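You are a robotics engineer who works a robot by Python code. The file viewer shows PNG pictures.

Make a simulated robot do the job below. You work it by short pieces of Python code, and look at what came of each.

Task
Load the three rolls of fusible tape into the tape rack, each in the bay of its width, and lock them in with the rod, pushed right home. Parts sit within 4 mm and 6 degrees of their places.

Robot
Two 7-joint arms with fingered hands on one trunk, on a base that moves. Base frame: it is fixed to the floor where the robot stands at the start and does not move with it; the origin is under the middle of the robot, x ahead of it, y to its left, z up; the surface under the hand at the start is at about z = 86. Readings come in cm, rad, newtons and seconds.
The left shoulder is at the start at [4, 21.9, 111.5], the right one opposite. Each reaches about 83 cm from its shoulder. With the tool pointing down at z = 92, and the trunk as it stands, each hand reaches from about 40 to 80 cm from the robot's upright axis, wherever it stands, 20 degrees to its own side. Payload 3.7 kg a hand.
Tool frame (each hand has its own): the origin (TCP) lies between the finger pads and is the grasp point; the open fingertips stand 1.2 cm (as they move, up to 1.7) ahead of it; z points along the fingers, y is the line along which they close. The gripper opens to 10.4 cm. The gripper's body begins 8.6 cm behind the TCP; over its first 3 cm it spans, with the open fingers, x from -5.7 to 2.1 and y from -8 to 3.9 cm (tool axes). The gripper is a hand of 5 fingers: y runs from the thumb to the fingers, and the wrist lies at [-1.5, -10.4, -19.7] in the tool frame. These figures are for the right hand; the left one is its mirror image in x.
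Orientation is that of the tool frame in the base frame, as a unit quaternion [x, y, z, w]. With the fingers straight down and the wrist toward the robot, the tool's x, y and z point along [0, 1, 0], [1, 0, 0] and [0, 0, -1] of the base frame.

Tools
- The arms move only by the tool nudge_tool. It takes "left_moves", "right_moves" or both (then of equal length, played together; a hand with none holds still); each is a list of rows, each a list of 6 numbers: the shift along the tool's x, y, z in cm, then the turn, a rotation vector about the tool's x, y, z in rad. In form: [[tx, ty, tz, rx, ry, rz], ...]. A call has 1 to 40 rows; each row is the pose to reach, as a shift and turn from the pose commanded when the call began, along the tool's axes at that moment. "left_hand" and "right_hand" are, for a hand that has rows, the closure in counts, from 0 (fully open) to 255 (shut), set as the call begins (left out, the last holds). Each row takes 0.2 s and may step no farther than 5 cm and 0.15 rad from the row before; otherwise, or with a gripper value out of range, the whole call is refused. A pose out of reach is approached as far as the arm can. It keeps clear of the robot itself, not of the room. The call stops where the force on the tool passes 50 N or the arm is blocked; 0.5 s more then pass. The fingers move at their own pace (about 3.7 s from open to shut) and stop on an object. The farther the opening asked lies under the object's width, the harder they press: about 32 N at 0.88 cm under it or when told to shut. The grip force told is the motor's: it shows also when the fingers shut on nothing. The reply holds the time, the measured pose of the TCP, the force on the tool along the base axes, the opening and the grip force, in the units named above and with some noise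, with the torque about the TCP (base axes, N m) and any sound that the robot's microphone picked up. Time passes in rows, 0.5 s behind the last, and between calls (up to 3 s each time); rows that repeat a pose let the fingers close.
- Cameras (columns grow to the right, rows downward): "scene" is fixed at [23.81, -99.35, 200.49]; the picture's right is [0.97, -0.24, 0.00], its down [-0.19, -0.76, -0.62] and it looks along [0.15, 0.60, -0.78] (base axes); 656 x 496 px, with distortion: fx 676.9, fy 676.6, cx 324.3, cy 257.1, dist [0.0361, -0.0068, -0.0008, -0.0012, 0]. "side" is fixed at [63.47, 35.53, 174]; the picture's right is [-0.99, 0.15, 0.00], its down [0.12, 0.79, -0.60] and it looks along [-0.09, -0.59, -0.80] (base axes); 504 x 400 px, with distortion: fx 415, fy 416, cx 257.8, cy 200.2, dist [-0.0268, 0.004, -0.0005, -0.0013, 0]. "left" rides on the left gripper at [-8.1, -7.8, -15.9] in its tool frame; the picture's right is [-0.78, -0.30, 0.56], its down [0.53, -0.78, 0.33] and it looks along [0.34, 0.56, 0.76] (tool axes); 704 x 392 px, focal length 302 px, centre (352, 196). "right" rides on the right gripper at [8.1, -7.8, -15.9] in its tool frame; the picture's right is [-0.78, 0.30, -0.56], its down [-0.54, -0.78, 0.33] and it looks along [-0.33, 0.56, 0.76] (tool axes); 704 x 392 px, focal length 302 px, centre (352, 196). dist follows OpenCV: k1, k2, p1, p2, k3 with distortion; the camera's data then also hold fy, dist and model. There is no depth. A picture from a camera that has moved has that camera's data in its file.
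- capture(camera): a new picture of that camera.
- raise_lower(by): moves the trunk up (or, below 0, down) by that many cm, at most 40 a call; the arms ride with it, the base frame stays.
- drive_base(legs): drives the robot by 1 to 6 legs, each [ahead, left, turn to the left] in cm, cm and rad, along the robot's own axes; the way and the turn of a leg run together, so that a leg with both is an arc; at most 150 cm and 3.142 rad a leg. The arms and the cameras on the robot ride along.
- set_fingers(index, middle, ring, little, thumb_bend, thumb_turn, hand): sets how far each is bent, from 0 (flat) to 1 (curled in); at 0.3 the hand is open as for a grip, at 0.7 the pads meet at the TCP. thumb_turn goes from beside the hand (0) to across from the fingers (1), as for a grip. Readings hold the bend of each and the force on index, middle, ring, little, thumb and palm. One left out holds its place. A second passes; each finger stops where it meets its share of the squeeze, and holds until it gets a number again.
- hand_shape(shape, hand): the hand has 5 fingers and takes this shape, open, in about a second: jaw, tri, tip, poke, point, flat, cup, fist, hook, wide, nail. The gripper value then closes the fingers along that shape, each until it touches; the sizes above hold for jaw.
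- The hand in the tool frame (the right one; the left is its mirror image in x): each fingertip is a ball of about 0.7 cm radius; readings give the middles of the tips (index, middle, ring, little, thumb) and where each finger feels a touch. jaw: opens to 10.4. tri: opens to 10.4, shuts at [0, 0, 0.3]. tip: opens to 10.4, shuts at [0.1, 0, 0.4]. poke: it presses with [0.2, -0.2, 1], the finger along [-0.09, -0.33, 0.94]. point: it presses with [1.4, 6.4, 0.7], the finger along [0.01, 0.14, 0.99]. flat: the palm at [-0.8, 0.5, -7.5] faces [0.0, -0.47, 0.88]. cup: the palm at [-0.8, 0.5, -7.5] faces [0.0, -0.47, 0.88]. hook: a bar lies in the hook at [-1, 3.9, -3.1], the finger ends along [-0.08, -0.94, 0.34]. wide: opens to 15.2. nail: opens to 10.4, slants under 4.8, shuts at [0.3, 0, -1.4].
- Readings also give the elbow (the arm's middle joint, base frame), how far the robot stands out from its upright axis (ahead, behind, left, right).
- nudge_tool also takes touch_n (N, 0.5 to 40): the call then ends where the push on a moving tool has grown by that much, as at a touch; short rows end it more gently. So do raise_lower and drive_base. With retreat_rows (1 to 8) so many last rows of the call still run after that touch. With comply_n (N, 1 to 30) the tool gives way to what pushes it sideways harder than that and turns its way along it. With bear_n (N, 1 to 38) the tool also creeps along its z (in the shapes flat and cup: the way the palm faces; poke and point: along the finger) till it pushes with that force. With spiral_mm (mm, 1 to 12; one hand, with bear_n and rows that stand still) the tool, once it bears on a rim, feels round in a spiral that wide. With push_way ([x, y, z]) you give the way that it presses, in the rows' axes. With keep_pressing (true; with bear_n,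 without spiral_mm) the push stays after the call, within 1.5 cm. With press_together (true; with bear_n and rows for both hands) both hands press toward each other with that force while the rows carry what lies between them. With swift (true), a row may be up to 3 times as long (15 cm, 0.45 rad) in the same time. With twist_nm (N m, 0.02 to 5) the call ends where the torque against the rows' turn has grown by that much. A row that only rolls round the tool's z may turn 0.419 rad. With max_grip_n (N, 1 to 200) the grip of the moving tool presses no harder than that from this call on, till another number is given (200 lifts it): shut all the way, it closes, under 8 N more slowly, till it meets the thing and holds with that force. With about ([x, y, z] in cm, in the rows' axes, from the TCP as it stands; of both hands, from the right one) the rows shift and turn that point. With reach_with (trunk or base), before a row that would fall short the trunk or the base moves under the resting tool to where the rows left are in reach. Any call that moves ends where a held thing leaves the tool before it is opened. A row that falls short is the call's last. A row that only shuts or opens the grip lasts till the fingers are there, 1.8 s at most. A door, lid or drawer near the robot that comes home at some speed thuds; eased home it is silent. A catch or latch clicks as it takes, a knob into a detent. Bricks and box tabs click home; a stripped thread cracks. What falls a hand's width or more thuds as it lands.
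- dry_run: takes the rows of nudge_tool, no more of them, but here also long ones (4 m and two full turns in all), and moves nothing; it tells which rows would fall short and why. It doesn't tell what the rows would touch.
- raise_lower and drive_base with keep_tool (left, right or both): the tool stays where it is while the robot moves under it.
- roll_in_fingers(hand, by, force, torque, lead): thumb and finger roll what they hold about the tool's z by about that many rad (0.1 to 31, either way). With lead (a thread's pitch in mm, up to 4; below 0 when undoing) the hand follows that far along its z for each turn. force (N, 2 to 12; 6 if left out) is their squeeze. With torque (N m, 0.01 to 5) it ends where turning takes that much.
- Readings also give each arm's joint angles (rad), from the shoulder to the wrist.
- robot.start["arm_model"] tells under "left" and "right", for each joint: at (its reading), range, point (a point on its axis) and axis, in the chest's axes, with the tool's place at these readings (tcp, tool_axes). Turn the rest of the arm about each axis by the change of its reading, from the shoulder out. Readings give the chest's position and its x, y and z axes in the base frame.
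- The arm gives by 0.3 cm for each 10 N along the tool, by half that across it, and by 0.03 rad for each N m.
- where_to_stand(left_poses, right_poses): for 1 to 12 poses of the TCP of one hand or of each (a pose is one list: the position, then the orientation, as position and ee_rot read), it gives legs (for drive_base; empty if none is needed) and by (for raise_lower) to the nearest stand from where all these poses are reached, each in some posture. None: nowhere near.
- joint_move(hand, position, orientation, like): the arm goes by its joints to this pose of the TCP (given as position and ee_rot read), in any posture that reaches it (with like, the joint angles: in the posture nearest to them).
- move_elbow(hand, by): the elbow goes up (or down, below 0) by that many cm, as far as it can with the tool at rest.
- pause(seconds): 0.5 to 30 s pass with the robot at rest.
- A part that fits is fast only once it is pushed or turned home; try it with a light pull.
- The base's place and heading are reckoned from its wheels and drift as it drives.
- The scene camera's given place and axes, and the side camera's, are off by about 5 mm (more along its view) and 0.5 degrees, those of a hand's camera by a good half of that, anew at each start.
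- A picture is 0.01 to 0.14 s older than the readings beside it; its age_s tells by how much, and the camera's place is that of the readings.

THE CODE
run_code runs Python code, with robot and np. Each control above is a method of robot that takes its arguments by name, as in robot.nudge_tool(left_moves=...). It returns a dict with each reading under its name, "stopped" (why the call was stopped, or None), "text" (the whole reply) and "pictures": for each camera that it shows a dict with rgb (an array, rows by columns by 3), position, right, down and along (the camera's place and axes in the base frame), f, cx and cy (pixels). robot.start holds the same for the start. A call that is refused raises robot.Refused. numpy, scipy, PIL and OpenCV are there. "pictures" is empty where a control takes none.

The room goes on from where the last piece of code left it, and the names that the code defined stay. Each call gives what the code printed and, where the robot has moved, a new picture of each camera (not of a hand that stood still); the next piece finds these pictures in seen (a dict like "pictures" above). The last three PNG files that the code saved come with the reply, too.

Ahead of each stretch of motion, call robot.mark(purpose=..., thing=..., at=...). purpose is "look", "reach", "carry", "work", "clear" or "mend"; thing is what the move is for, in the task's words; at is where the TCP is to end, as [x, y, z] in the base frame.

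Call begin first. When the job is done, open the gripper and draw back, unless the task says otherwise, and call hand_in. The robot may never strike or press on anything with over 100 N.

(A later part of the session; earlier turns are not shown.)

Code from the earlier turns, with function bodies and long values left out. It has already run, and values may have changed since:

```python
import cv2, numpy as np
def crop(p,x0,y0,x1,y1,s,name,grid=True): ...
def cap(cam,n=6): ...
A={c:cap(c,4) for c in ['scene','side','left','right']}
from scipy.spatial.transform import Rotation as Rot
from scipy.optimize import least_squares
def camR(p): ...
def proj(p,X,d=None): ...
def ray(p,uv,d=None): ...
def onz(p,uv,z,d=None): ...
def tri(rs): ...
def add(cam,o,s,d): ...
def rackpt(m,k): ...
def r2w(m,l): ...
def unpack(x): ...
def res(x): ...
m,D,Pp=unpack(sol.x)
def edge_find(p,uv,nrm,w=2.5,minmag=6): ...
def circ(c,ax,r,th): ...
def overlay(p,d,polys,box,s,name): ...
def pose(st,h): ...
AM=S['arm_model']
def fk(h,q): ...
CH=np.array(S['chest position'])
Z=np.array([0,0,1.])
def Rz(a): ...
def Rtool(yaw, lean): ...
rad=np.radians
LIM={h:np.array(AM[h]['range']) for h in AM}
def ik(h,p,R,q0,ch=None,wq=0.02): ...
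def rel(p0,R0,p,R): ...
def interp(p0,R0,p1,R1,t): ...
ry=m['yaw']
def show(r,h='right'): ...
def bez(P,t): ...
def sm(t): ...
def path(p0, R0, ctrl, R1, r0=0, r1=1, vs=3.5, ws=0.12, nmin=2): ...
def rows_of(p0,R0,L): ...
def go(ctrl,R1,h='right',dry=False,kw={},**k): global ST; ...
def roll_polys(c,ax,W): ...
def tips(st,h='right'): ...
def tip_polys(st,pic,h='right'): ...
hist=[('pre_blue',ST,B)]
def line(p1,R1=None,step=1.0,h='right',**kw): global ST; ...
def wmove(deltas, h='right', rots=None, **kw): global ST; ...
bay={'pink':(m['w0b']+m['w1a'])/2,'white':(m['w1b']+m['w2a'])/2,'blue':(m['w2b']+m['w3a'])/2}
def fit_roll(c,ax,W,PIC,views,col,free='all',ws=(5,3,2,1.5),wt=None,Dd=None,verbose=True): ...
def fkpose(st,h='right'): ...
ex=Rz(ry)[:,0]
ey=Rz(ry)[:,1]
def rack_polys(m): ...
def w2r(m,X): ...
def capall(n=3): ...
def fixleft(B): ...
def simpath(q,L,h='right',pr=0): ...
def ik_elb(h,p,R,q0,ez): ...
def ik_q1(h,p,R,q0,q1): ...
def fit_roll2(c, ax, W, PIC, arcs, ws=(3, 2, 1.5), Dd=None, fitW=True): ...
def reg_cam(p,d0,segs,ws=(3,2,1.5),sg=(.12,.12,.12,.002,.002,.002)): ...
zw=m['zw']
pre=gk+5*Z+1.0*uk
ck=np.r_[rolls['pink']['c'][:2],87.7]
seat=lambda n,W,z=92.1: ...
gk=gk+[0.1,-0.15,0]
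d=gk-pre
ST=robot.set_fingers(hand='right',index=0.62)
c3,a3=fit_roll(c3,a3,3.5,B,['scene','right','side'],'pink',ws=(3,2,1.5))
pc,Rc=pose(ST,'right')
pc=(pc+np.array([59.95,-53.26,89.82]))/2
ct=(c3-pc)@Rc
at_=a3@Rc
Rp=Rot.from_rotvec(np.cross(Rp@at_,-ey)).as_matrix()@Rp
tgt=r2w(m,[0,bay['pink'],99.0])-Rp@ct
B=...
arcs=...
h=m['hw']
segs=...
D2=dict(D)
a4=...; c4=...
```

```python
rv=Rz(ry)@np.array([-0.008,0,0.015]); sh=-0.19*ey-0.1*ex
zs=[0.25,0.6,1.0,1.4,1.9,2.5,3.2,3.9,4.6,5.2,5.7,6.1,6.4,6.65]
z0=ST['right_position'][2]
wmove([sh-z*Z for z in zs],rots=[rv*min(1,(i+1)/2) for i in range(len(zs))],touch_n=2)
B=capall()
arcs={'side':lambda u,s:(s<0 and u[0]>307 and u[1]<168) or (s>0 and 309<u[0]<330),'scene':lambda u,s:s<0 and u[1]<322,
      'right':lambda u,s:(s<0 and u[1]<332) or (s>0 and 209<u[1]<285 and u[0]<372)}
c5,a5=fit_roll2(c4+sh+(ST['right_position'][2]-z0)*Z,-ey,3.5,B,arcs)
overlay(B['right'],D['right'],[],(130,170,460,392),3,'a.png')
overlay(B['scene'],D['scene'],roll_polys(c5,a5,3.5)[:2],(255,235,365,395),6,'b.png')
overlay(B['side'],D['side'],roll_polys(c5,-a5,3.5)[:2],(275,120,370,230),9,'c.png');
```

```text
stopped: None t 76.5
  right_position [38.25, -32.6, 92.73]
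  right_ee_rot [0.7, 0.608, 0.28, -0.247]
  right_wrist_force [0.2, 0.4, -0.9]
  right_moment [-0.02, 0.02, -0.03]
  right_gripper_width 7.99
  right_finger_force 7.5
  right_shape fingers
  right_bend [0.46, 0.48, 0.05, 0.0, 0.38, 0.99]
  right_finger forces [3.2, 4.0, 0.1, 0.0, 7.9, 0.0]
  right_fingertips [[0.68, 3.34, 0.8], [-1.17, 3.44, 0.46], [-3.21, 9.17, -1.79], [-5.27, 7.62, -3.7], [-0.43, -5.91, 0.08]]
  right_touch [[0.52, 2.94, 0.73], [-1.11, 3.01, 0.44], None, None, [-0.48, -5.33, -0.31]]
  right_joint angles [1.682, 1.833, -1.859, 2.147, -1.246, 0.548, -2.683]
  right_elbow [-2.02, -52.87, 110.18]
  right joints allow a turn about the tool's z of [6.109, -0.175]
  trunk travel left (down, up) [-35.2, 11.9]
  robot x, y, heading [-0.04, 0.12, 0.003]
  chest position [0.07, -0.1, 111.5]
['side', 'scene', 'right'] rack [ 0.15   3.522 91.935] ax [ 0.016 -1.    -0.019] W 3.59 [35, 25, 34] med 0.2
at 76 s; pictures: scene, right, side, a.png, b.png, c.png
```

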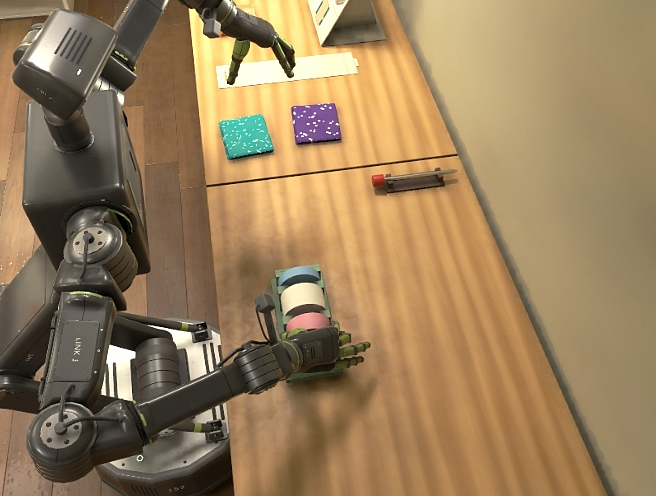

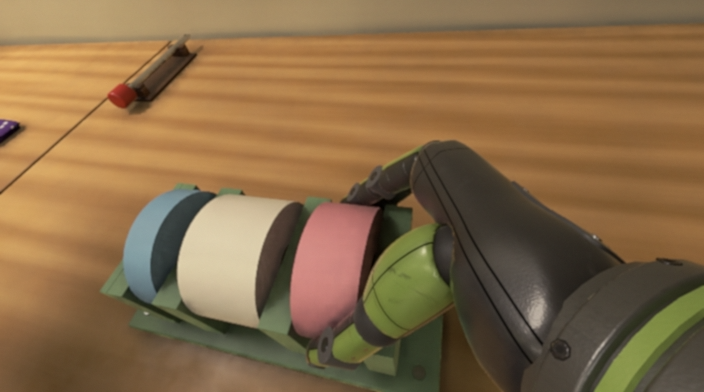

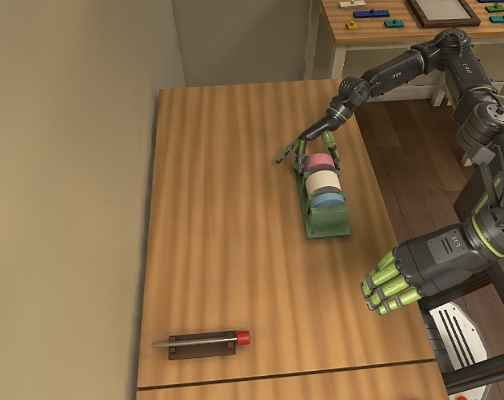

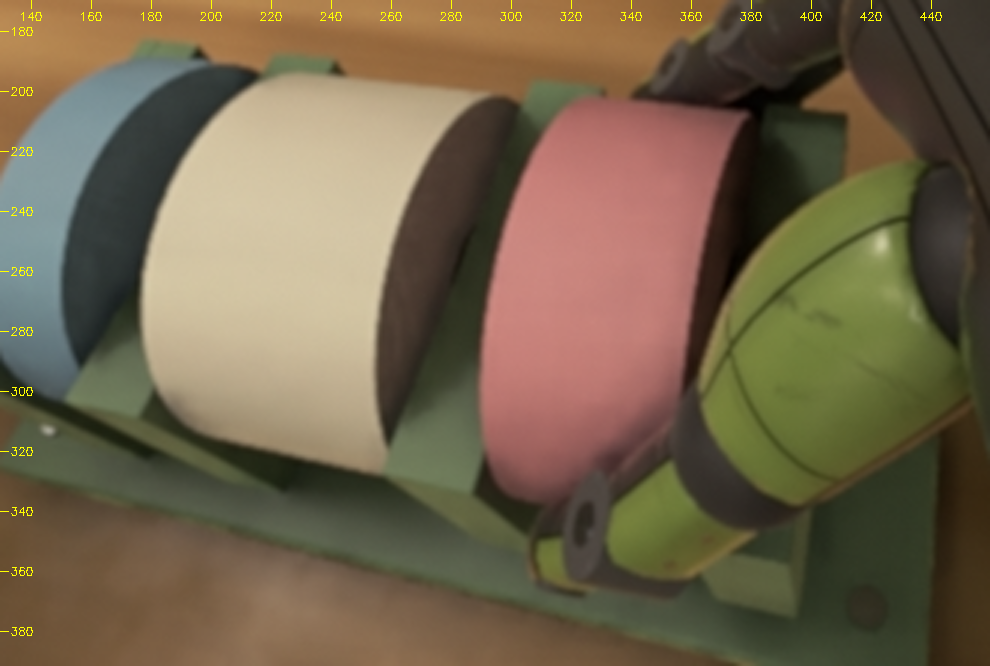

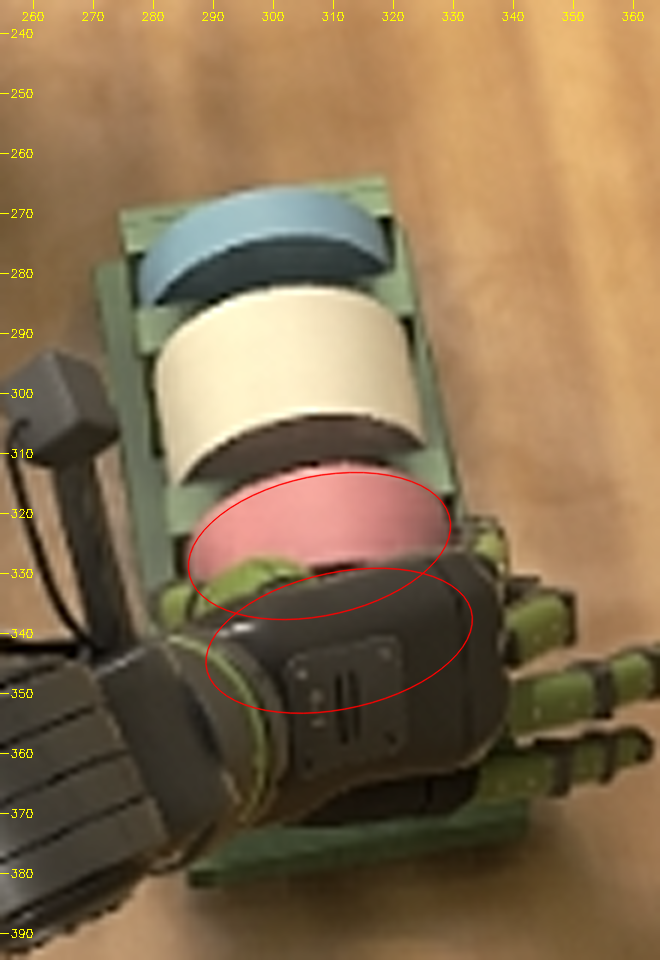

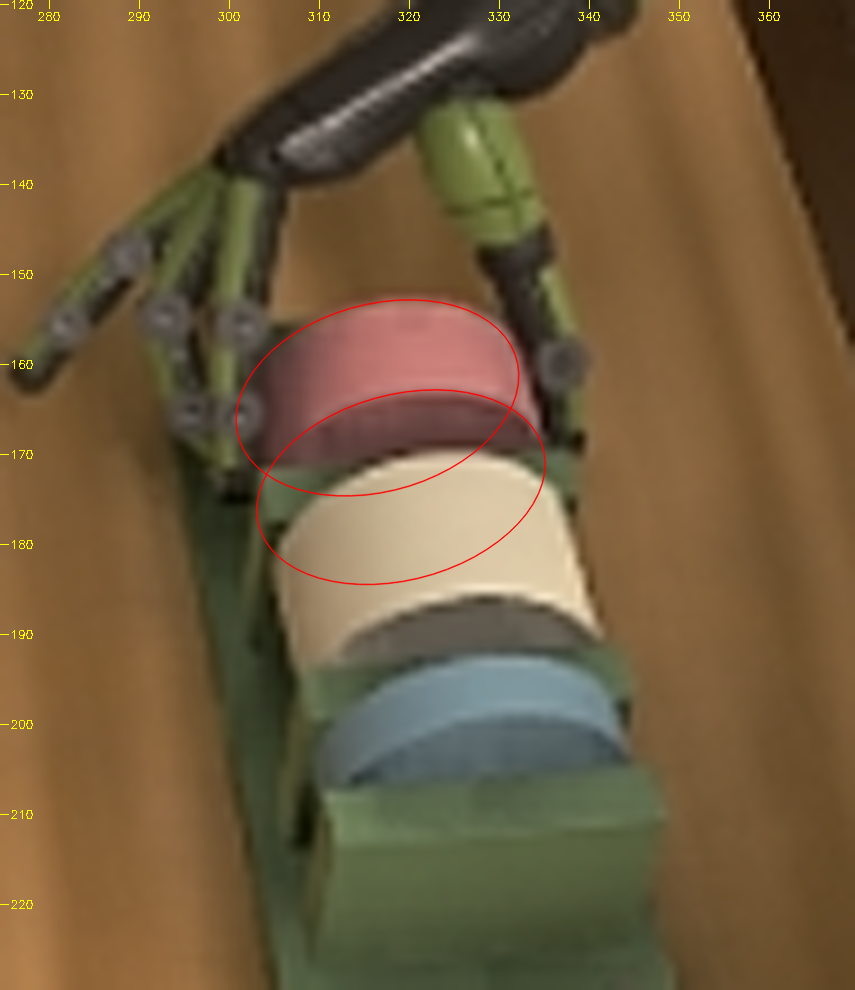

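```python
robot.mark(purpose='clear',thing='pink (medium) roll of fusible tape',at=[39.0,-33.5,101.0])
ST=robot.set_fingers(hand='right',index=0.3,middle=0.3,thumb_bend=0.2); show(ST)
p0,R0=pose(ST,'right'); qc=np.array(ST['right_joint angles'])
tipw=np.array([81.13,5.59,88.42]); kre=np.array([60.91,7.08,88.38]); dr=(tipw-kre)/np.linalg.norm(tipw-kre); yr=np.arctan2(dr[1],dr[0])
def inbase(L,th): return [(Rz(-th)@p,Rz(-th)@R) for p,R in L]
for s,al,th in ((12,20,0),(12,35,0),(12,20,25),(12,20,32),(12,25,28),(12,10,38)):
    g=tipw-s*dr; Rg=Rtool(yr-np.pi/2,rad(-al)); Ri=Rtool(ry,rad(-al)); gi=r2w(m,[0,-s-1.5,92.16])
    up=p0+[3,1,10]
    print('---',s,al,th)
    q,_=simpath(qc,path(p0,R0,[up],R0))
    q,o=simpath(q,path(up,R0,[Rz(-rad(th))@(g+8*Z),Rz(-rad(th))@g],Rz(-rad(th))@Rg)); print('pick',q.round(2),round(o[-1][1],2),(Rz(rad(th))@o[-1][2][3]).round(0))
    q,o=simpath(q,inbase(path(g,Rg,[g+8*Z,np.array([60,-50,100]),gi],Ri),rad(th))); print('pre ',q.round(2),round(max(x[1] for x in o),2),(Rz(rad(th))@o[-1][2][3]).round(0))
    q,o=simpath(q,inbase(path(gi,Ri,[gi+11*ey],Ri),rad(th))); print('in  ',q.round(2),round(max(x[1] for x in o),2),(Rz(rad(th))@o[-1][2][3]).round(0))
    q,o=simpath(q,inbase(path(gi+11*ey,Ri,[gi+2*ey],Rtool(ry,rad(-65)))+path(gi+2*ey,Rtool(ry,rad(-65)),[gi+10*ey],Rtool(ry,rad(-65))),rad(th))); print('push',q.round(2),round(max(x[1] for x in o),2),(Rz(rad(th))@o[-1][2][3]).round(0))
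g=tipw-12*dr; P7=lambda p,R:[float(x) for x in np.r_[p,Rot.from_matrix(R).as_quat()]]
print(robot.where_to_stand(right_poses=[P7(g,Rtool(yr-np.pi/2,rad(-20))),P7(r2w(m,[0,-13.5,92.16]),Rtool(ry,rad(-20))),P7(r2w(m,[0,-2,92.16]),Rtool(ry,rad(-20)))])['text'])
B=capall()
crop(hist[0][2]['scene'],0,80,260,496,2,'a.png'); crop(hist[2][2]['side'],380,150,504,400,4,'b.png'); crop(A['right'],0,300,200,392,4,'c.png');
```

```text
stopped: None t 77.7
  right_position [38.24, -32.63, 92.74]
  right_ee_rot [0.7, 0.608, 0.28, -0.247]
  right_wrist_force [-0.8, 0.3, -0.2]
  right_mean force [-0.15, 0.43, 0.04]
  right_moment [0.02, 0.02, -0.04]
  right_gripper_width 10.72
  right_finger_force 0.4
  right_shape fingers
  right_bend [0.36, 0.3, 0.05, 0.0, 0.07, 1.0]
  right_finger forces [0.1, 0.1, 0.0, 0.0, 0.4, 0.1]
  right_fingertips [[0.65, 4.83, 0.62], [-1.13, 5.97, 0.55], [-3.21, 9.17, -1.79], [-5.27, 7.62, -3.7], [-0.89, -7.29, -0.45]]
  right_touch [None, None, None, None, [-1.14, -5.58, -2.4]]
  right_joint angles [1.682, 1.833, -1.859, 2.145, -1.246, 0.548, -2.684]
  right_elbow [-2.21, -52.98, 110.11]
  trunk travel left (down, up) [-35.2, 11.9]
  robot x, y, heading [-0.04, 0.12, 0.003]
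  chest position [0.06, -0.11, 111.5]
--- 12 20 0
pick [ 1.48 -0.37 -1.57  0.42 -2.31  1.56 -0.63] 6.55 [ 33.  -9. 109.]
pre  [ 2.42  1.99 -2.13  1.87 -1.57  1.23 -2.97] 6.24 [ -3. -52. 102.]
in   [ 2.45  1.98 -2.26  2.16 -1.69  1.14 -2.69] 1.28 [ -2. -52. 102.]
push [ 2.92  2.41 -2.4   1.72 -1.26  1.44 -2.93] 2.01 [  1. -44.  89.]
--- 12 35 0
pick [ 1.42 -0.37 -1.57  0.49 -2.51  1.55 -0.44] 4.78 [ 33.  -9. 107.]
pre  [ 2.88  2.18 -2.29  1.73 -1.57  1.52 -2.97] 4.4 [  1. -49.  95.]
in   [ 2.89  2.29 -2.41  2.02 -1.63  1.44 -2.82] 2.12 [  1. -47.  92.]
push [ 2.92  2.41 -2.4   1.72 -1.26  1.44 -2.93] 2.01 [  1. -44.  89.]
--- 12 20 25
pick [ 1.51 -0.02 -1.74  0.36 -2.08  1.78 -0.6 ] 0.0 [ 40.  -2. 109.]
pre  [ 2.02  2.54 -1.52  1.95 -1.58  1.41 -2.97] 4.47 [  1. -46. 101.]
in   [ 1.52  2.54 -1.6   2.19 -1.32  0.87 -2.97] 4.23 [ -1. -47. 113.]
push [ 2.39  2.54 -1.72  1.62 -1.11  1.63 -2.97] 3.77 [  6. -43.  93.]
--- 12 20 32
pick [ 1.54  0.3  -1.73  0.77 -2.04  1.88 -0.4 ] 0.0 [ 45.  -6. 110.]
pre  [ 2.25  2.54 -1.35  1.85 -1.71  1.81 -2.97] 6.5 [  9. -44.  96.]
in   [ 2.52  2.54 -1.44  2.08 -1.73  1.98 -2.97] 6.29 [ 13. -41.  91.]
push [ 2.59  2.54 -1.45  1.46 -1.3   1.98 -2.97] 5.51 [ 14. -40.  90.]
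--- 12 25 28
pick [ 1.52  0.19 -1.71  0.72 -2.14  1.85 -0.37] 0.0 [ 43.  -6. 110.]
pre  [ 2.24  2.54 -1.43  1.85 -1.62  1.69 -2.97] 5.34 [  6. -44.  96.]
in   [ 2.63  2.54 -1.53  2.07 -1.71  1.98 -2.96] 5.11 [ 12. -41.  90.]
push [ 2.69  2.54 -1.53  1.51 -1.33  1.98 -2.97] 4.59 [ 13. -40.  89.]
--- 12 10 38
pick [ 1.57  0.44 -1.75  0.76 -1.9   1.93 -0.52] 0.0 [ 47.  -6. 111.]
pre  [ 2.24  2.54 -1.25  1.89 -1.88  1.96 -2.97] 8.76 [ 13. -43.  96.]
in   [ 2.35  2.54 -1.36  2.12 -1.79  1.98 -2.97] 8.55 [ 15. -41.  94.]
push [ 2.46  2.54 -1.34  1.36 -1.27  1.98 -2.97] 7.43 [ 16. -40.  92.]
legs: [[0.0, 0.0, 1.047]]
by: 0.0
at 78 s; pictures: scene, right, side, a.png, b.png, c.png
```

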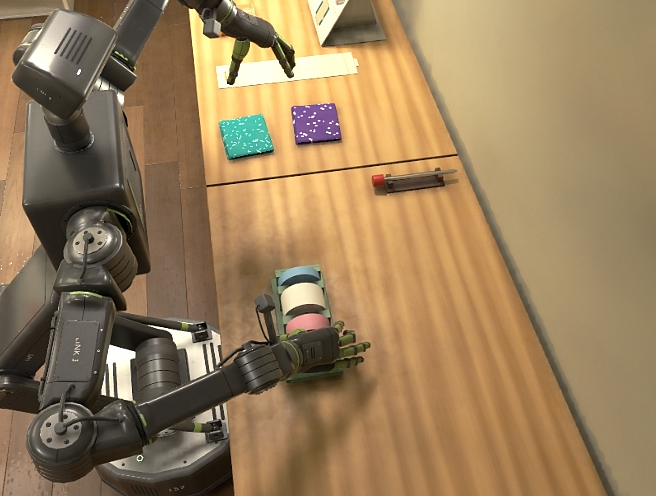

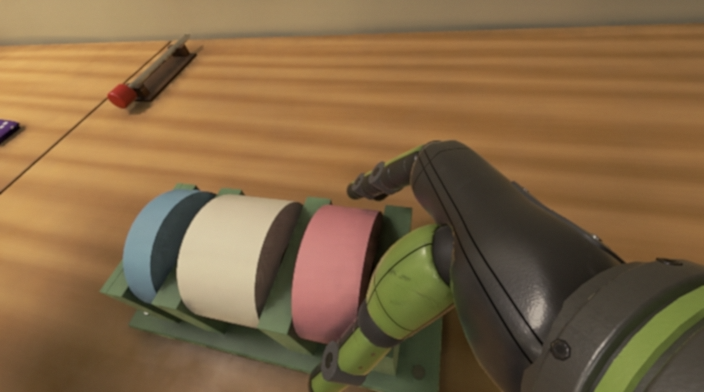

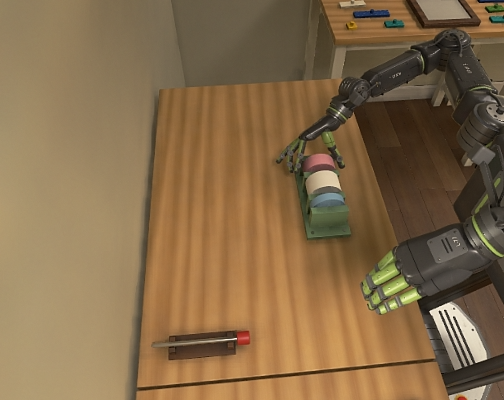

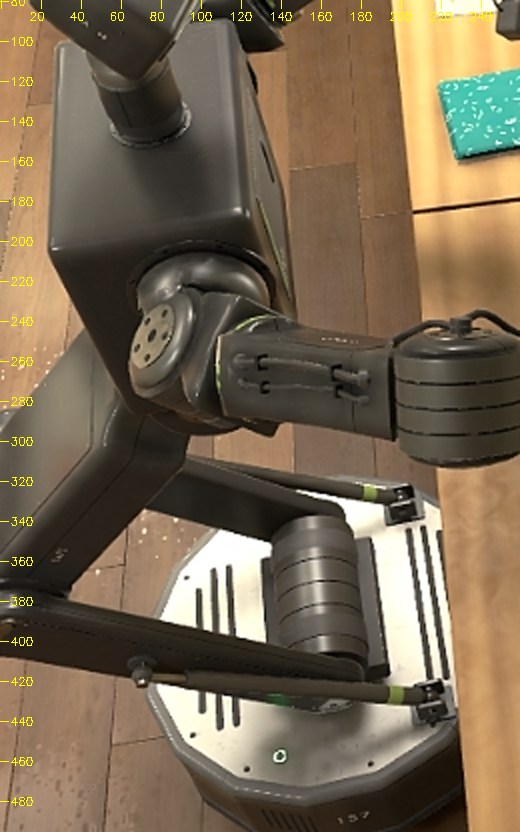

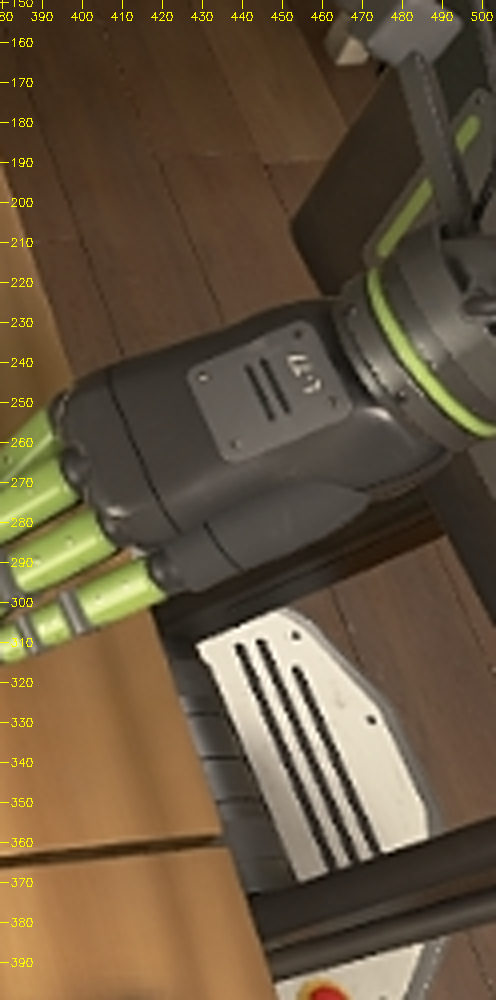

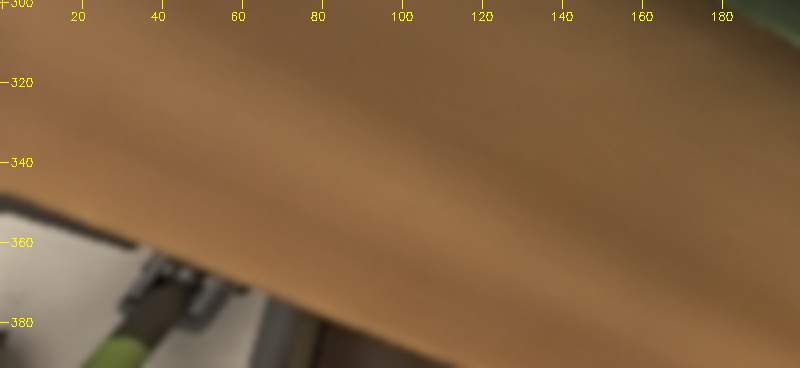

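```python
def wrist_solve(h,q4,R):
    # both wrist solutions for given first four joints
    M=AM[h]; out=[]
    q=np.r_[q4,0,0,0]; _,Rn,_=fk(h,q)
    axs=[]
    for j in (4,5,6):
        qq=q.copy(); qq[j]=0.1; axs.append(Rot.from_matrix(fk(h,qq)[1]@Rn.T).as_rotvec()/0.1)
    a=axs[0]; b=axs[1]-a*(a@axs[1]); b/=np.linalg.norm(b); F=np.array([np.cross(b,a),b,a]).T
    e=Rot.from_matrix(F.T@R@Rn.T@F).as_euler('ZYZ'); s7=np.sign(axs[2]@a)
    wr=lambda x:(x+np.pi)%(2*np.pi)-np.pi
    return [np.array([e[0],e[1],s7*e[2]]),np.array([wr(e[0]+np.pi),-e[1],wr(s7*e[2]+np.pi)])]
def arm_solve(h,W,ez,q0):
    f=lambda q:np.r_[fk(h,np.r_[q,0,0,0])[2][5]+CH-W,0.1*(fk(h,np.r_[q,0,0,0])[2][3,2]+CH[2]-ez)]
    s=least_squares(f,q0,bounds=(LIM[h][:4,0],LIM[h][:4,1])); return s.x,np.linalg.norm(f(s.x)[:3])
WR=np.array([-1.5,-10.4,-19.7])
def report(nm,p,R,ezs=(112,),q0=(1.7,1.5,-1.7,1.8)):
    for ez in ezs:
        q4,e=arm_solve('right',p+R@WR,ez,np.array(q0)); w=wrist_solve('right',q4,R)
        print(nm,'ez',ez,'wr',(p+R@WR).round(0),q4.round(2),'e',round(e,1),w[0].round(2),w[1].round(2))
rotv=lambda a,t:Rot.from_rotvec(np.array(a)*t).as_matrix()
gi=r2w(m,[0,-13.5,92.16])
for al in (20,40,60):
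    for ph in (0,20,40):
        report(f'a-ins al{al} ph{ph}',gi,rotv(ey,rad(ph))@Rtool(ry,rad(-al)),ezs=(112,))
for al in (30,40):
    for ph in (0,30,60,90):
        report(f'b-ins al{al} ph{ph}',gi,rotv(ey,rad(-ph))@Rtool(ry+np.pi,rad(al)))
for al in (30,40):
    report(f'b-pick al{al}',g,Rtool(yr+np.pi/2,rad(al)),ezs=(108,),q0=(1.5,.2,-1.6,1))
for al,ph in ((35,20),(45,20),(35,35),(45,35)):
    report(f'a-pick al{al} ph{ph}',tipw-13*dr,rotv(dr,rad(ph))@Rtool(yr-np.pi/2,rad(-al)),ezs=(108,),q0=(1.5,.2,-1.6,1))
```

```text
a-ins al20 ph0 ez 112 wr [ 25. -57. 110.] [ 1.51  1.89 -1.58  1.81] e 0.0 [-1.19  0.87  3.09] [ 1.95 -0.87 -0.05]
a-ins al20 ph20 ez 112 wr [ 32. -57. 113.] [ 1.46  1.68 -1.44  1.62] e 0.0 [-1.27  1.28 -3.01] [ 1.87 -1.28  0.13]
a-ins al20 ph40 ez 112 wr [ 39. -58. 113.] [ 1.67  1.45 -1.65  1.35] e 0.0 [-1.28  1.62 -2.94] [ 1.86 -1.62  0.2 ]
a-ins al40 ph0 ez 112 wr [ 25. -63. 106.] [ 1.47  1.84 -1.68  1.57] e 0.0 [-0.65  0.94  2.78] [ 2.49 -0.94 -0.36]
a-ins al40 ph20 ez 112 wr [ 30. -63. 109.] [ 1.39  1.69 -1.51  1.43] e 0.0 [-0.88  1.23 -3.14] [ 2.26 -1.23  0.  ]
a-ins al40 ph40 ez 112 wr [ 36. -63. 110.] [ 1.81  1.49 -1.9   1.21] e 0.0 [-0.97  1.54 -2.94] [ 2.17 -1.54  0.2 ]
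a-ins al60 ph0 ez 112 wr [ 24. -67. 101.] [ 1.33  1.74 -1.76  1.34] e 0.0 [-0.13  1.11  2.54] [ 3.01 -1.11 -0.6 ]
a-ins al60 ph20 ez 112 wr [ 28. -67. 104.] [ 1.22  1.67 -1.55  1.27] e 0.0 [-0.44  1.24  3.  ] [ 2.71 -1.24 -0.14]
a-ins al60 ph40 ez 112 wr [ 32. -67. 105.] [ 2.28  1.52 -2.56  1.13] e 0.0 [-0.61  1.46 -2.96] [ 2.53 -1.46  0.18]
b-ins al30 ph0 ez 112 wr [ 46. -59. 110.] [ 1.62  1.19 -1.72  0.99] e 0.0 [-1.1   2.21 -0.2 ] [ 2.04 -2.21  2.94]
b-ins al30 ph30 ez 112 wr [ 35. -58. 113.] [ 2.35  1.55 -2.32  1.48] e 0.0 [-1.14  1.78 -0.27] [ 2.   -1.78  2.88]
b-ins al30 ph60 ez 112 wr [ 25. -57. 110.] [ 1.51  1.88 -1.58  1.79] e 0.0 [-1.12  1.22 -0.53] [ 2.02 -1.22  2.61]
b-ins al30 ph90 ez 112 wr [ 18. -57. 103.] [ 1.5   2.07 -1.84  1.91] e 0.0 [-0.75  0.63 -1.2 ] [ 2.4  -0.63  1.94]
b-ins al40 ph0 ez 112 wr [ 45. -62. 108.] [ 1.64  1.15 -1.85  0.82] e 0.0 [-0.96  2.25 -0.39] [ 2.18 -2.25  2.75]
b-ins al40 ph30 ez 112 wr [ 36. -61. 111.] [ 1.85  1.51 -1.88  1.32] e 0.0 [-1.02  1.83 -0.46] [ 2.12 -1.83  2.68]
b-ins al40 ph60 ez 112 wr [ 26. -60. 109.] [ 1.49  1.82 -1.59  1.64] e 0.0 [-0.97  1.32 -0.77] [ 2.17 -1.32  2.37]
b-ins al40 ph90 ez 112 wr [ 19. -60. 103.] [ 1.49  2.   -1.82  1.76] e 0.0 [-0.61  0.82 -1.42] [ 2.53 -0.82  1.72]
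b-pick al30 ez 108 wr [ 60.  -3. 106.] [ 1.45 -0.01 -1.51  0.64] e 0.0 [-1.42  0.75  2.  ] [ 1.72 -0.75 -1.14]
b-pick al40 ez 108 wr [ 57.  -3. 104.] [ 1.46  0.09 -1.63  0.9 ] e 0.0 [-1.66  0.54  2.25] [ 1.49 -0.54 -0.9 ]
a-pick al35 ph20 ez 108 wr [ 56.  12. 106.] [ 1.47 -0.4  -1.56  0.36] e 1.6 [-2.26  1.46 -0.38] [ 0.88 -1.46  2.77]
a-pick al45 ph20 ez 108 wr [ 54.  13. 104.] [ 1.43 -0.4  -1.59  0.43] e 0.7 [-2.41  1.44 -0.17] [ 0.74 -1.44  2.97]
a-pick al35 ph35 ez 108 wr [ 56.   7. 107.] [ 1.45 -0.23 -1.47  0.6 ] e 0.0 [-2.2   1.35 -0.25] [ 0.94 -1.35  2.89]
a-pick al45 ph35 ez 108 wr [ 53.   9. 105.] [ 1.46 -0.21 -1.62  0.73] e 0.0 [-2.24  1.33  0.03] [ 0.9  -1.33 -3.11]
at 78 s; pictures: none, as the robot has not moved
```

```python
for al,ph in ((0,0),(15,0),(15,20),(30,20)):
    report(f'a-ins al{al} ph{ph}',gi,rotv(ey,rad(ph))@Rtool(ry,rad(-al)),ezs=(112,118,124),q0=(.8,1.9,-.5,1.8))
gp=r2w(m,[0,-12,92.16])
for al,ph in ((45,20),(45,40),(60,40),(60,60)):
    report(f'a-push al{al} ph{ph}',gp,rotv(ey,rad(ph))@Rtool(ry,rad(-al)),ezs=(112,118,124),q0=(.8,1.9,-.5,1.8))
for yw,pt in ((50,0),(70,20),(86,30),(86,50)):
    Rq=Rtool(rad(yw),0); Rq=Rq@rotv([1,0,0],rad(-pt))
    report(f'front-push yaw{yw} pitch{pt} z={Rq[:,2].round(2)}',gp,Rq,ezs=(112,120),q0=(.8,1.9,-.5,1.8))
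up=p0+[0,-2,10]
for al,ph in ((15,0),(15,20),(15,35)):
    Ri=rotv(ey,rad(ph))@Rtool(ry,rad(-al)); Rq=rotv(ey,rad(45))@Rtool(ry,rad(-55))
    L=[(up,R0),(np.array([62,-28,100.]),Rtool(rad(-80),rad(-15))),(gi,Ri),(gi+11*ey,Ri),(gp,Rq),(gp+9*ey,Rq)]
    print(al,ph,robot.dry_run(right_moves=rows_of(p0,R0,L))['text'].split('\n')[0])
```

```text
a-ins al0 ph0 ez 112 wr [ 25. -50. 112.] [ 1.53  1.89 -1.53  2.03] e 0.0 [-1.71  0.94 -2.88] [ 1.43 -0.94  0.26]
a-ins al0 ph0 ez 118 wr [ 25. -50. 112.] [ 0.94  1.94 -1.11  2.03] e 0.0 [-1.62  0.72 -2.85] [ 1.53 -0.72  0.29]
a-ins al0 ph0 ez 124 wr [ 25. -50. 112.] [ 0.5   2.06 -0.87  2.03] e 0.0 [-1.48  0.49 -2.86] [ 1.66 -0.49  0.28]
a-ins al15 ph0 ez 112 wr [ 25. -55. 111.] [ 1.52  1.89 -1.56  1.87] e 0.0 [-1.32  0.88 -3.11] [ 1.82 -0.88  0.03]
a-ins al15 ph0 ez 118 wr [ 25. -55. 111.] [ 0.92  1.94 -1.17  1.87] e 0.0 [-1.1   0.67  3.06] [ 2.04 -0.67 -0.08]
a-ins al15 ph0 ez 124 wr [ 25. -55. 111.] [ 0.46  2.05 -0.92  1.87] e 0.0 [-0.71  0.48  2.79] [ 2.43 -0.48 -0.35]
a-ins al15 ph20 ez 112 wr [ 32. -56. 113.] [ 1.46  1.67 -1.42  1.67] e 0.0 [-1.36  1.29 -2.98] [ 1.79 -1.29  0.16]
a-ins al15 ph20 ez 118 wr [ 32. -56. 113.] [ 0.39  1.8  -0.56  1.67] e 0.0 [-1.14  1.08 -3.06] [ 2.   -1.08  0.09]
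a-ins al15 ph20 ez 124 wr [ 32. -56. 113.] [ 0.05  2.   -0.46  1.67] e 0.0 [-0.86  0.88  3.07] [ 2.29 -0.88 -0.07]
a-ins al30 ph20 ez 112 wr [ 31. -60. 111.] [ 1.43  1.69 -1.47  1.52] e 0.0 [-1.08  1.25 -3.07] [ 2.06 -1.25  0.07]
a-ins al30 ph20 ez 118 wr [ 31. -60. 111.] [ 0.35  1.81 -0.63  1.52] e 0.0 [-0.8   1.07  3.07] [ 2.34 -1.07 -0.07]
a-ins al30 ph20 ez 124 wr [ 31. -60. 111.] [-0.05  2.01 -0.53  1.52] e 0.0 [-0.41  0.92  2.82] [ 2.73 -0.92 -0.32]
a-push al45 ph20 ez 112 wr [ 30. -63. 108.] [ 1.39  1.7  -1.54  1.46] e 0.0 [-0.79  1.19 -3.13] [ 2.35 -1.19  0.01]
a-push al45 ph20 ez 118 wr [ 30. -63. 108.] [ 0.27  1.81 -0.7   1.46] e 0.0 [-0.46  1.06  2.94] [ 2.68 -1.06 -0.2 ]
a-push al45 ph20 ez 124 wr [ 30. -63. 108.] [-0.2   2.03 -0.58  1.46] e 0.0 [0.01 0.99 2.62] [-3.13 -0.99 -0.52]
a-push al45 ph40 ez 112 wr [ 35. -63. 109.] [ 1.95  1.51 -2.08  1.26] e 0.0 [-0.9   1.49 -2.9 ] [ 2.25 -1.49  0.24]
a-push al45 ph40 ez 118 wr [ 35. -63. 109.] [ 2.37  1.48 -2.57  1.26] e 0.0 [-0.83  1.46 -2.93] [ 2.31 -1.46  0.21]
a-push al45 ph40 ez 124 wr [ 35. -63. 109.] [ 2.37  1.48 -2.57  1.25] e 0.1 [-0.83  1.45 -2.93] [ 2.32 -1.45  0.21]
a-push al60 ph40 ez 112 wr [ 32. -66. 105.] [ 2.33  1.56 -2.57  1.21] e 0.0 [-0.66  1.43 -2.9 ] [ 2.48 -1.43  0.24]
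a-push al60 ph40 ez 118 wr [ 32. -66. 105.] [ 2.33  1.55 -2.57  1.21] e 0.1 [-0.66  1.43 -2.9 ] [ 2.49 -1.43  0.24]
a-push al60 ph40 ez 124 wr [ 32. -66. 105.] [ 2.32  1.55 -2.57  1.2 ] e 0.1 [-0.65  1.43 -2.91] [ 2.49 -1.43  0.23]
a-push al60 ph60 ez 112 wr [ 37. -66. 105.] [ 1.75  1.39 -2.05  1.01] e 0.0 [-0.68  1.67 -2.71] [ 2.46 -1.67  0.43]
a-push al60 ph60 ez 118 wr [ 37. -66. 105.] [ 2.08  1.32 -2.57  1.01] e 0.0 [-0.51  1.61 -2.8 ] [ 2.64 -1.61  0.35]
a-push al60 ph60 ez 124 wr [ 37. -66. 105.] [ 2.08  1.32 -2.57  1.01] e 0.0 [-0.51  1.61 -2.8 ] [ 2.64 -1.61  0.35]
front-push yaw50 pitch0 z=[ 0.  0. -1.] ez 112 wr [ 30. -57. 112.] [ 1.48  1.72 -1.48  1.68] e 0.0 [-1.01  1.19  2.11] [ 2.13 -1.19 -1.03]
front-push yaw50 pitch0 z=[ 0.  0. -1.] ez 120 wr [ 30. -57. 112.] [ 0.36  1.88 -0.66  1.68] e 0.0 [-0.66  0.97  1.89] [ 2.48 -0.97 -1.25]
front-push yaw70 pitch20 z=[ 0.12  0.32 -0.94] ez 112 wr [ 32. -64. 107.] [ 1.03  1.62 -1.21  1.32] e 0.0 [-0.49  1.43  1.45] [ 2.65 -1.43 -1.69]
front-push yaw70 pitch20 z=[ 0.12  0.32 -0.94] ez 120 wr [ 32. -64. 107.] [-0.25  1.89 -0.37  1.32] e 0.0 [-0.03  1.35  1.13] [ 3.11 -1.35 -2.01]
front-push yaw86 pitch30 z=[ 0.03  0.5  -0.87] ez 112 wr [ 36. -67. 104.] [ 1.77  1.38 -2.15  0.98] e 0.0 [-0.25  1.79  1.14] [ 2.89 -1.79 -2.  ]
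front-push yaw86 pitch30 z=[ 0.03  0.5  -0.87] ez 120 wr [ 36. -67. 104.] [ 2.03  1.32 -2.57  0.97] e 0.0 [-0.11  1.78  1.05] [ 3.03 -1.78 -2.09]
front-push yaw86 pitch50 z=[ 0.05  0.76 -0.64] ez 112 wr [ 36. -70.  97.] [ 1.56  1.15 -2.57  0.61] e 0.0 [0.46 2.15 0.91] [-2.68 -2.15 -2.23]
front-push yaw86 pitch50 z=[ 0.05  0.76 -0.64] ez 120 wr [ 36. -70.  97.] [ 1.57  1.15 -2.57  0.63] e 0.1 [0.45 2.14 0.91] [-2.69 -2.14 -2.23]
15 0 right hand would fall short: row 3 (row 3: joint 7 at its end (1 is at the shoulder); short by 0.7 cm and 0.035 rad; another posture of the arm reaches the last pose; with reach_with the robot looks for a place from which the rows are in reach)
15 20 every row is in reach
15 35 every row is in reach
at 78 s; pictures: scene, side
```

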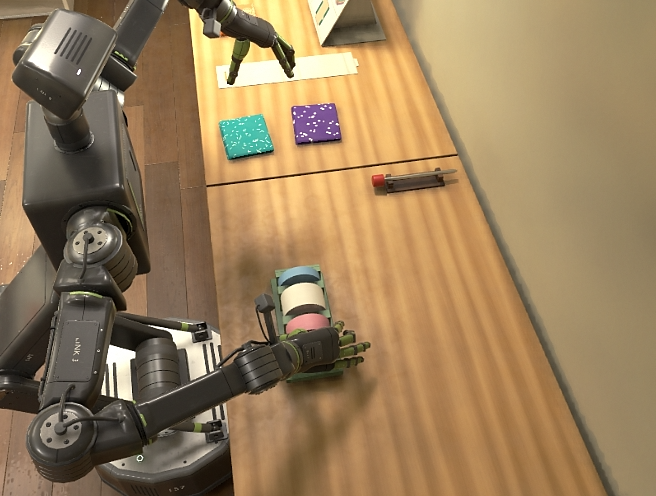

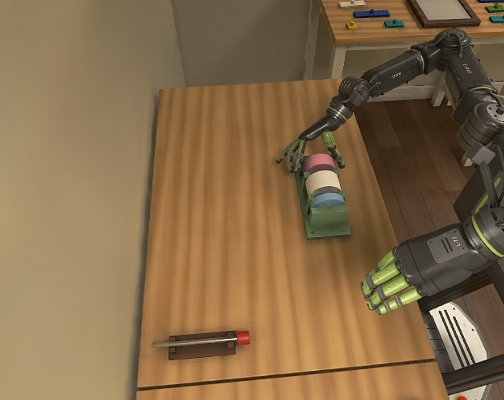

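```python
TH=rad(35); al=rad(10)
g=tipw-12*dr; Rg=rotv(dr,rad(6))@Rtool(yr-np.pi/2,-al)
pre=Rz(-TH)@(g+11*Z); Rpre=Rz(-TH)@Rg
ctrl=[p0+[0,-1,12],p0+[6,-3,10],pre]
L=path(p0,R0,ctrl,Rpre,r0=.2,r1=1)+[(pre-z*Z,Rpre) for z in (4,8,10.8)]
print(len(L),robot.dry_run(right_moves=rows_of(p0,R0,L))['text'].split('\n')[0])
q,out=simpath(qc,L,pr=4); T=np.array(ST['right_fingertips'])
for p,R in L[:12]: print('thumb',w2r(m,T[4]@R.T+p),'low',(T@R.T+p)[:,2].min().round(1))
if max(o[1] for o in out)<0.1:
    robot.mark(purpose='reach',thing='rod',at=[float(x) for x in g])
    L=go(ctrl,Rpre,r0=.2,r1=1,ws=0.135)
    if ST['stopped'] is None and ST['right_position'][0]>50:
        ST=robot.hand_shape(shape='tri',hand='right'); show(ST)
        B=capall(); hist.append(('rolls_in',ST,B))
        overlay(B['scene'],D['scene'],seat('blue',2,91.9)+seat('white',5,91.9)+seat('pink',3.5,91.9),(255,235,365,395),6,'b.png')
        overlay(B['side'],D['side'],[],(180,80,370,245),5,'c.png');
```

```text
25 every row is in reach
   [ 38.2 -32.7  93.4] [ 1.69  1.83 -1.84  2.14 -1.23  0.57 -2.68] e 0.0 elb [ -2. -53. 110.] wr [ 26. -46. 107.]
   [ 40.4 -33.8 100.5] [ 1.75  1.79 -1.59  2.2  -1.54  0.85 -2.06] e 0.0 elb [ -1. -53. 111.] wr [ 26. -44. 115.]
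   [ 43.2 -34.3 101.8] [ 1.79  1.58 -1.5   2.25 -1.88  1.27 -1.32] e 0.0 elb [  6. -54. 112.] wr [ 29. -37. 119.]
   [ 46.8 -34.7 101.9] [ 1.82  1.25 -1.52  2.09 -1.94  1.7  -0.85] e 0.0 elb [ 16. -51. 115.] wr [ 36. -31. 121.]
   [ 51.7 -34.8 101.2] [ 1.8   0.91 -1.58  1.68 -1.88  1.97 -0.55] e 0.0 elb [ 25. -46. 116.] wr [ 46. -27. 121.]
   [ 59.7 -34.4  99.5] [ 1.81  0.43 -1.83  0.82 -1.73  1.98 -0.57] e 0.0 elb [ 33. -34. 118.] wr [ 61. -25. 120.]
   [ 60.4 -34.4  88.6] [ 1.62  0.41 -1.85  0.78 -1.75  1.82 -0.49] e 0.0 elb [ 34. -33. 113.] wr [ 62. -25. 109.]
thumb [-5.996  3.08  93.179] low 92.2
thumb [-5.857  2.875 95.25 ] low 94.3
thumb [-5.114  2.586 98.412] low 97.4
thumb [-4.437  3.203 99.882] low 98.4
thumb [ -3.666   3.872 100.883] low 98.9
thumb [ -2.777   4.557 101.641] low 99.2
thumb [ -1.764   5.237 102.233] low 99.4
thumb [ -0.625   5.897 102.699] low 99.5
thumb [  0.639   6.524 103.056] low 99.6
thumb [  2.027   7.107 103.317] low 99.6
thumb [  3.538   7.639 103.489] low 99.6
thumb [  5.169   8.109 103.577] low 99.6
20 rows; every row is in reach
stopped: None t 82.7
  right_position [60.09, -34.36, 99.04]
  right_ee_rot [0.937, -0.335, 0.103, -0.019]
  right_wrist_force [0.8, 0.9, -0.1]
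  right_moment [0.0, -0.01, 0.02]
  right_gripper_width 11.0
  right_finger_force 0.1
  right_shape fingers
  right_bend [0.31, 0.3, 0.05, 0.0, 0.19, 1.0]
  right_finger forces [0.1, 0.0, 0.1, 0.0, 0.0, 0.0]
  right_fingertips [[0.61, 5.72, 0.37], [-1.11, 5.87, 0.42], [-3.21, 9.17, -1.79], [-5.27, 7.62, -3.7], [-0.46, -6.74, -0.21]]
  right_joint angles [1.871, 0.398, -2.011, 0.801, -1.587, 1.913, -0.56]
  right_elbow [33.06, -32.35, 119.64]
  right joints allow a turn about the tool's z of [0.349, -2.618]
  trunk travel left (down, up) [-35.2, 11.9]
  robot x, y, heading [-0.04, 0.12, 0.003]
  chest position [0.22, -0.02, 111.47]
err [-0.277  0.009 -0.356] [-0.272 -0.332  0.359]
stopped: None t 83.6
  right_position [60.1, -34.36, 99.05]
  right_ee_rot [0.937, -0.335, 0.103, -0.019]
  right_wrist_force [-0.5, -0.4, 0.1]
  right_moment [0.01, -0.01, 0.01]
  right_gripper_width 9.8
  right_finger_force 0.1
  right_shape tri
  right_bend [0.31, 0.3, 0.94, 0.92, 0.33, 0.97]
  right_finger forces [0.0, 0.0, 0.0, 0.1, 0.1, 0.0]
  right_fingertips [[0.85, 5.81, 0.25], [-0.88, 5.87, 0.35], [-2.49, -0.67, -5.31], [-3.54, -0.78, -5.53], [-0.05, -5.89, 0.22]]
  right_joint angles [1.871, 0.398, -2.011, 0.799, -1.587, 1.913, -0.56]
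  right_elbow [33.06, -32.35, 119.64]
  trunk travel left (down, up) [-35.2, 11.9]
  robot x, y, heading [-0.04, 0.12, 0.003]
  chest position [0.22, -0.02, 111.47]
at 88 s; pictures: scene, right, side, b.png, c.png
```

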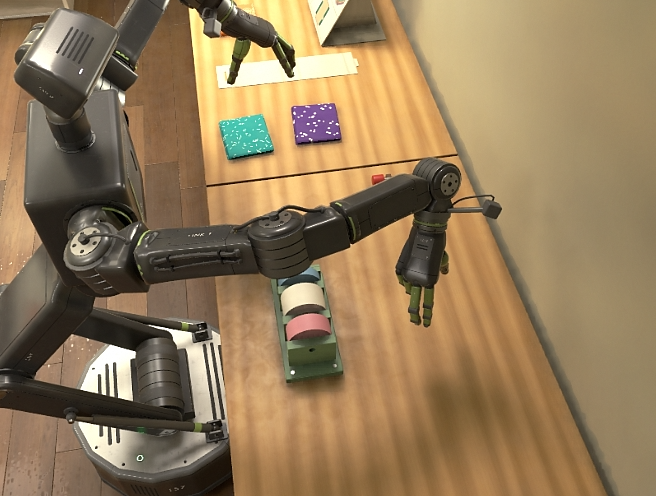

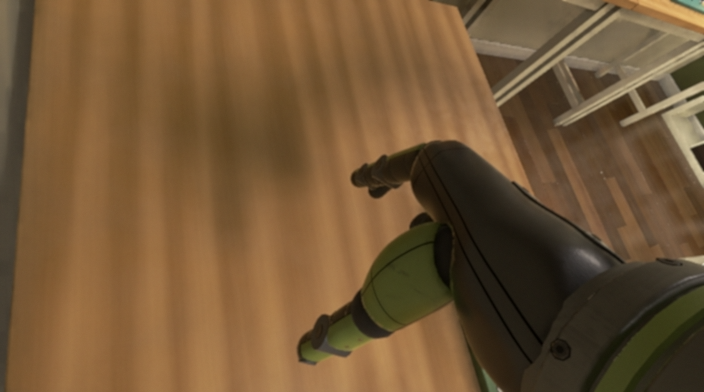

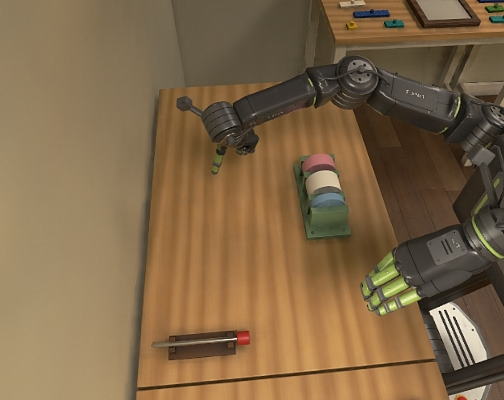

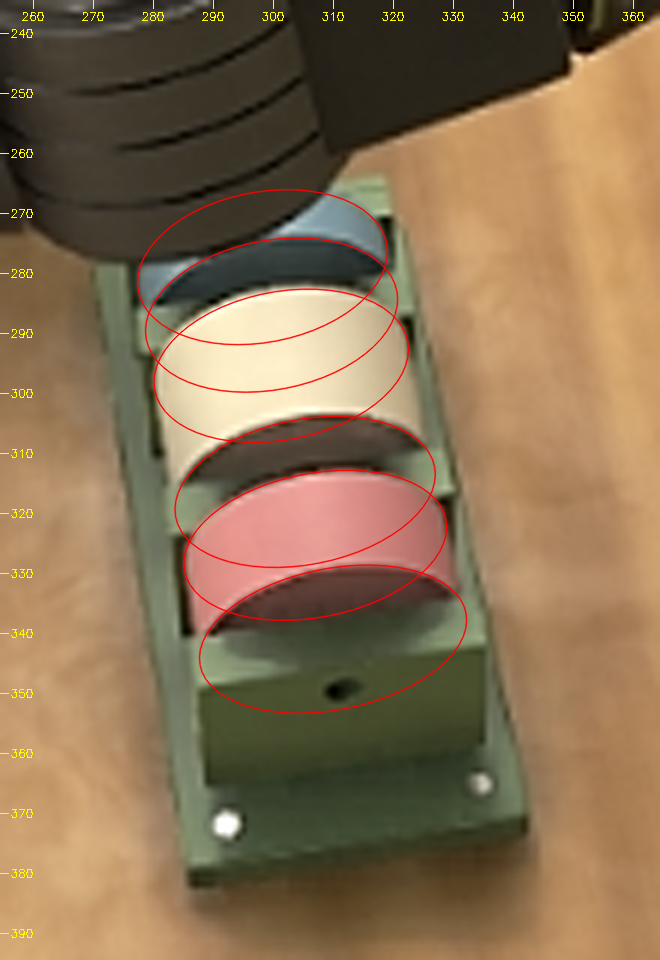

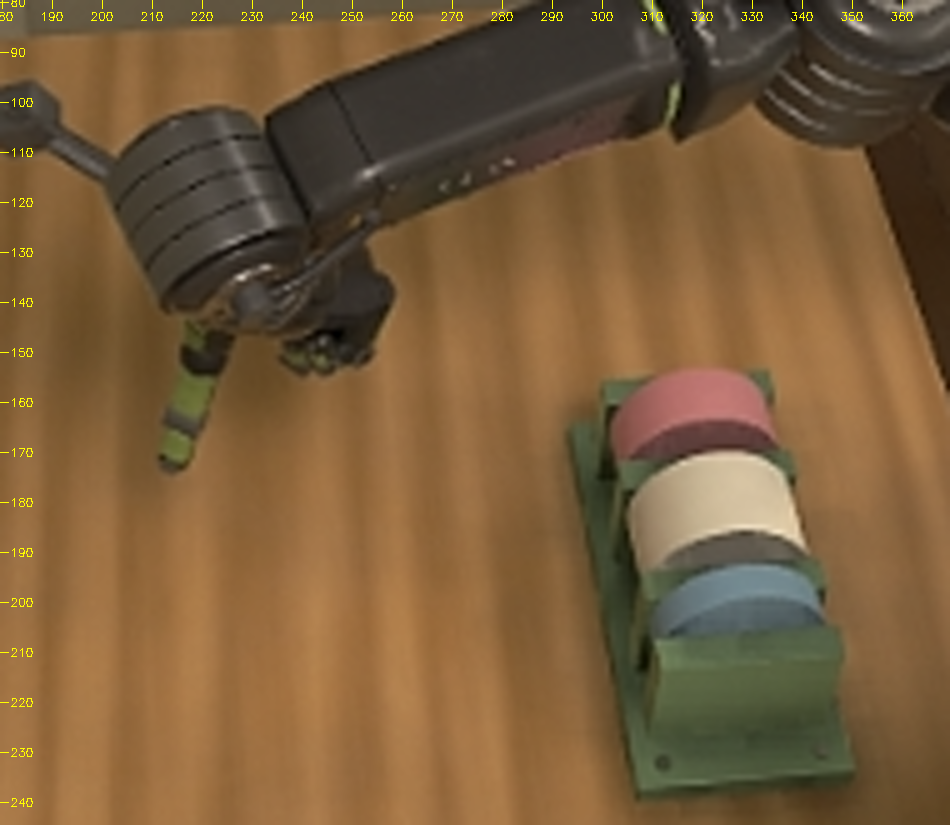

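```python
ST=robot.drive_base(legs=[[0,0,float(TH)]]); show(ST)
B=capall(); hist.append(('over_rod',ST,B))
def rod_polys(tip,d,pic):
    n=np.cross(d,tip-10*d-pic['position']); n/=np.linalg.norm(n); th=np.linspace(0,6.3,30)
    return [np.array([tip-17.65*d+.5*n,tip-.8*d+.5*n,tip,tip-.8*d-.5*n,tip-17.65*d-.5*n]),circ(tip-17.65*d,d,1.4,th),circ(tip-20.2*d,d,1.4,th)]
overlay(B['right'],D['right'],rod_polys(tipw,dr,B['right'])+tip_polys(ST,B['right']),(110,150,430,392),3,'a.png')
overlay(B['scene'],D['scene'],rod_polys(tipw,dr,B['scene'])+tip_polys(ST,B['scene']),(360,95,470,205),8,'b.png')
overlay(B['side'],D['side'],rod_polys(tipw,dr,B['side'])+tip_polys(ST,B['side']),(130,290,280,400),6,'c.png');
```

```text
stopped: None t 91.9
  right_position [68.77, 7.57, 99.2]
  right_ee_rot [0.994, -0.028, 0.091, -0.049]
  right_wrist_force [0.3, 0.1, -0.2]
  right_moment [-0.01, -0.01, 0.02]
  right_gripper_width 9.78
  right_finger_force 0.1
  right_shape tri
  right_bend [0.31, 0.3, 0.95, 0.96, 0.33, 0.97]
  right_finger forces [0.0, 0.0, 0.0, 0.1, 0.0, 0.0]
  right_fingertips [[0.89, 5.65, 0.32], [-0.88, 5.87, 0.35], [-2.42, -0.72, -5.51], [-3.72, -0.72, -6.25], [-0.05, -5.89, 0.22]]
  right_joint angles [1.871, 0.396, -2.011, 0.799, -1.588, 1.915, -0.56]
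  right_elbow [45.73, -7.25, 119.46]
  trunk travel left (down, up) [-35.2, 11.9]
  robot x, y, heading [-0.16, -0.42, 0.63]
  chest position [0.21, 0.11, 111.37]
at 96 s; pictures: scene, right, left, side, a.png, b.png, c.png
```

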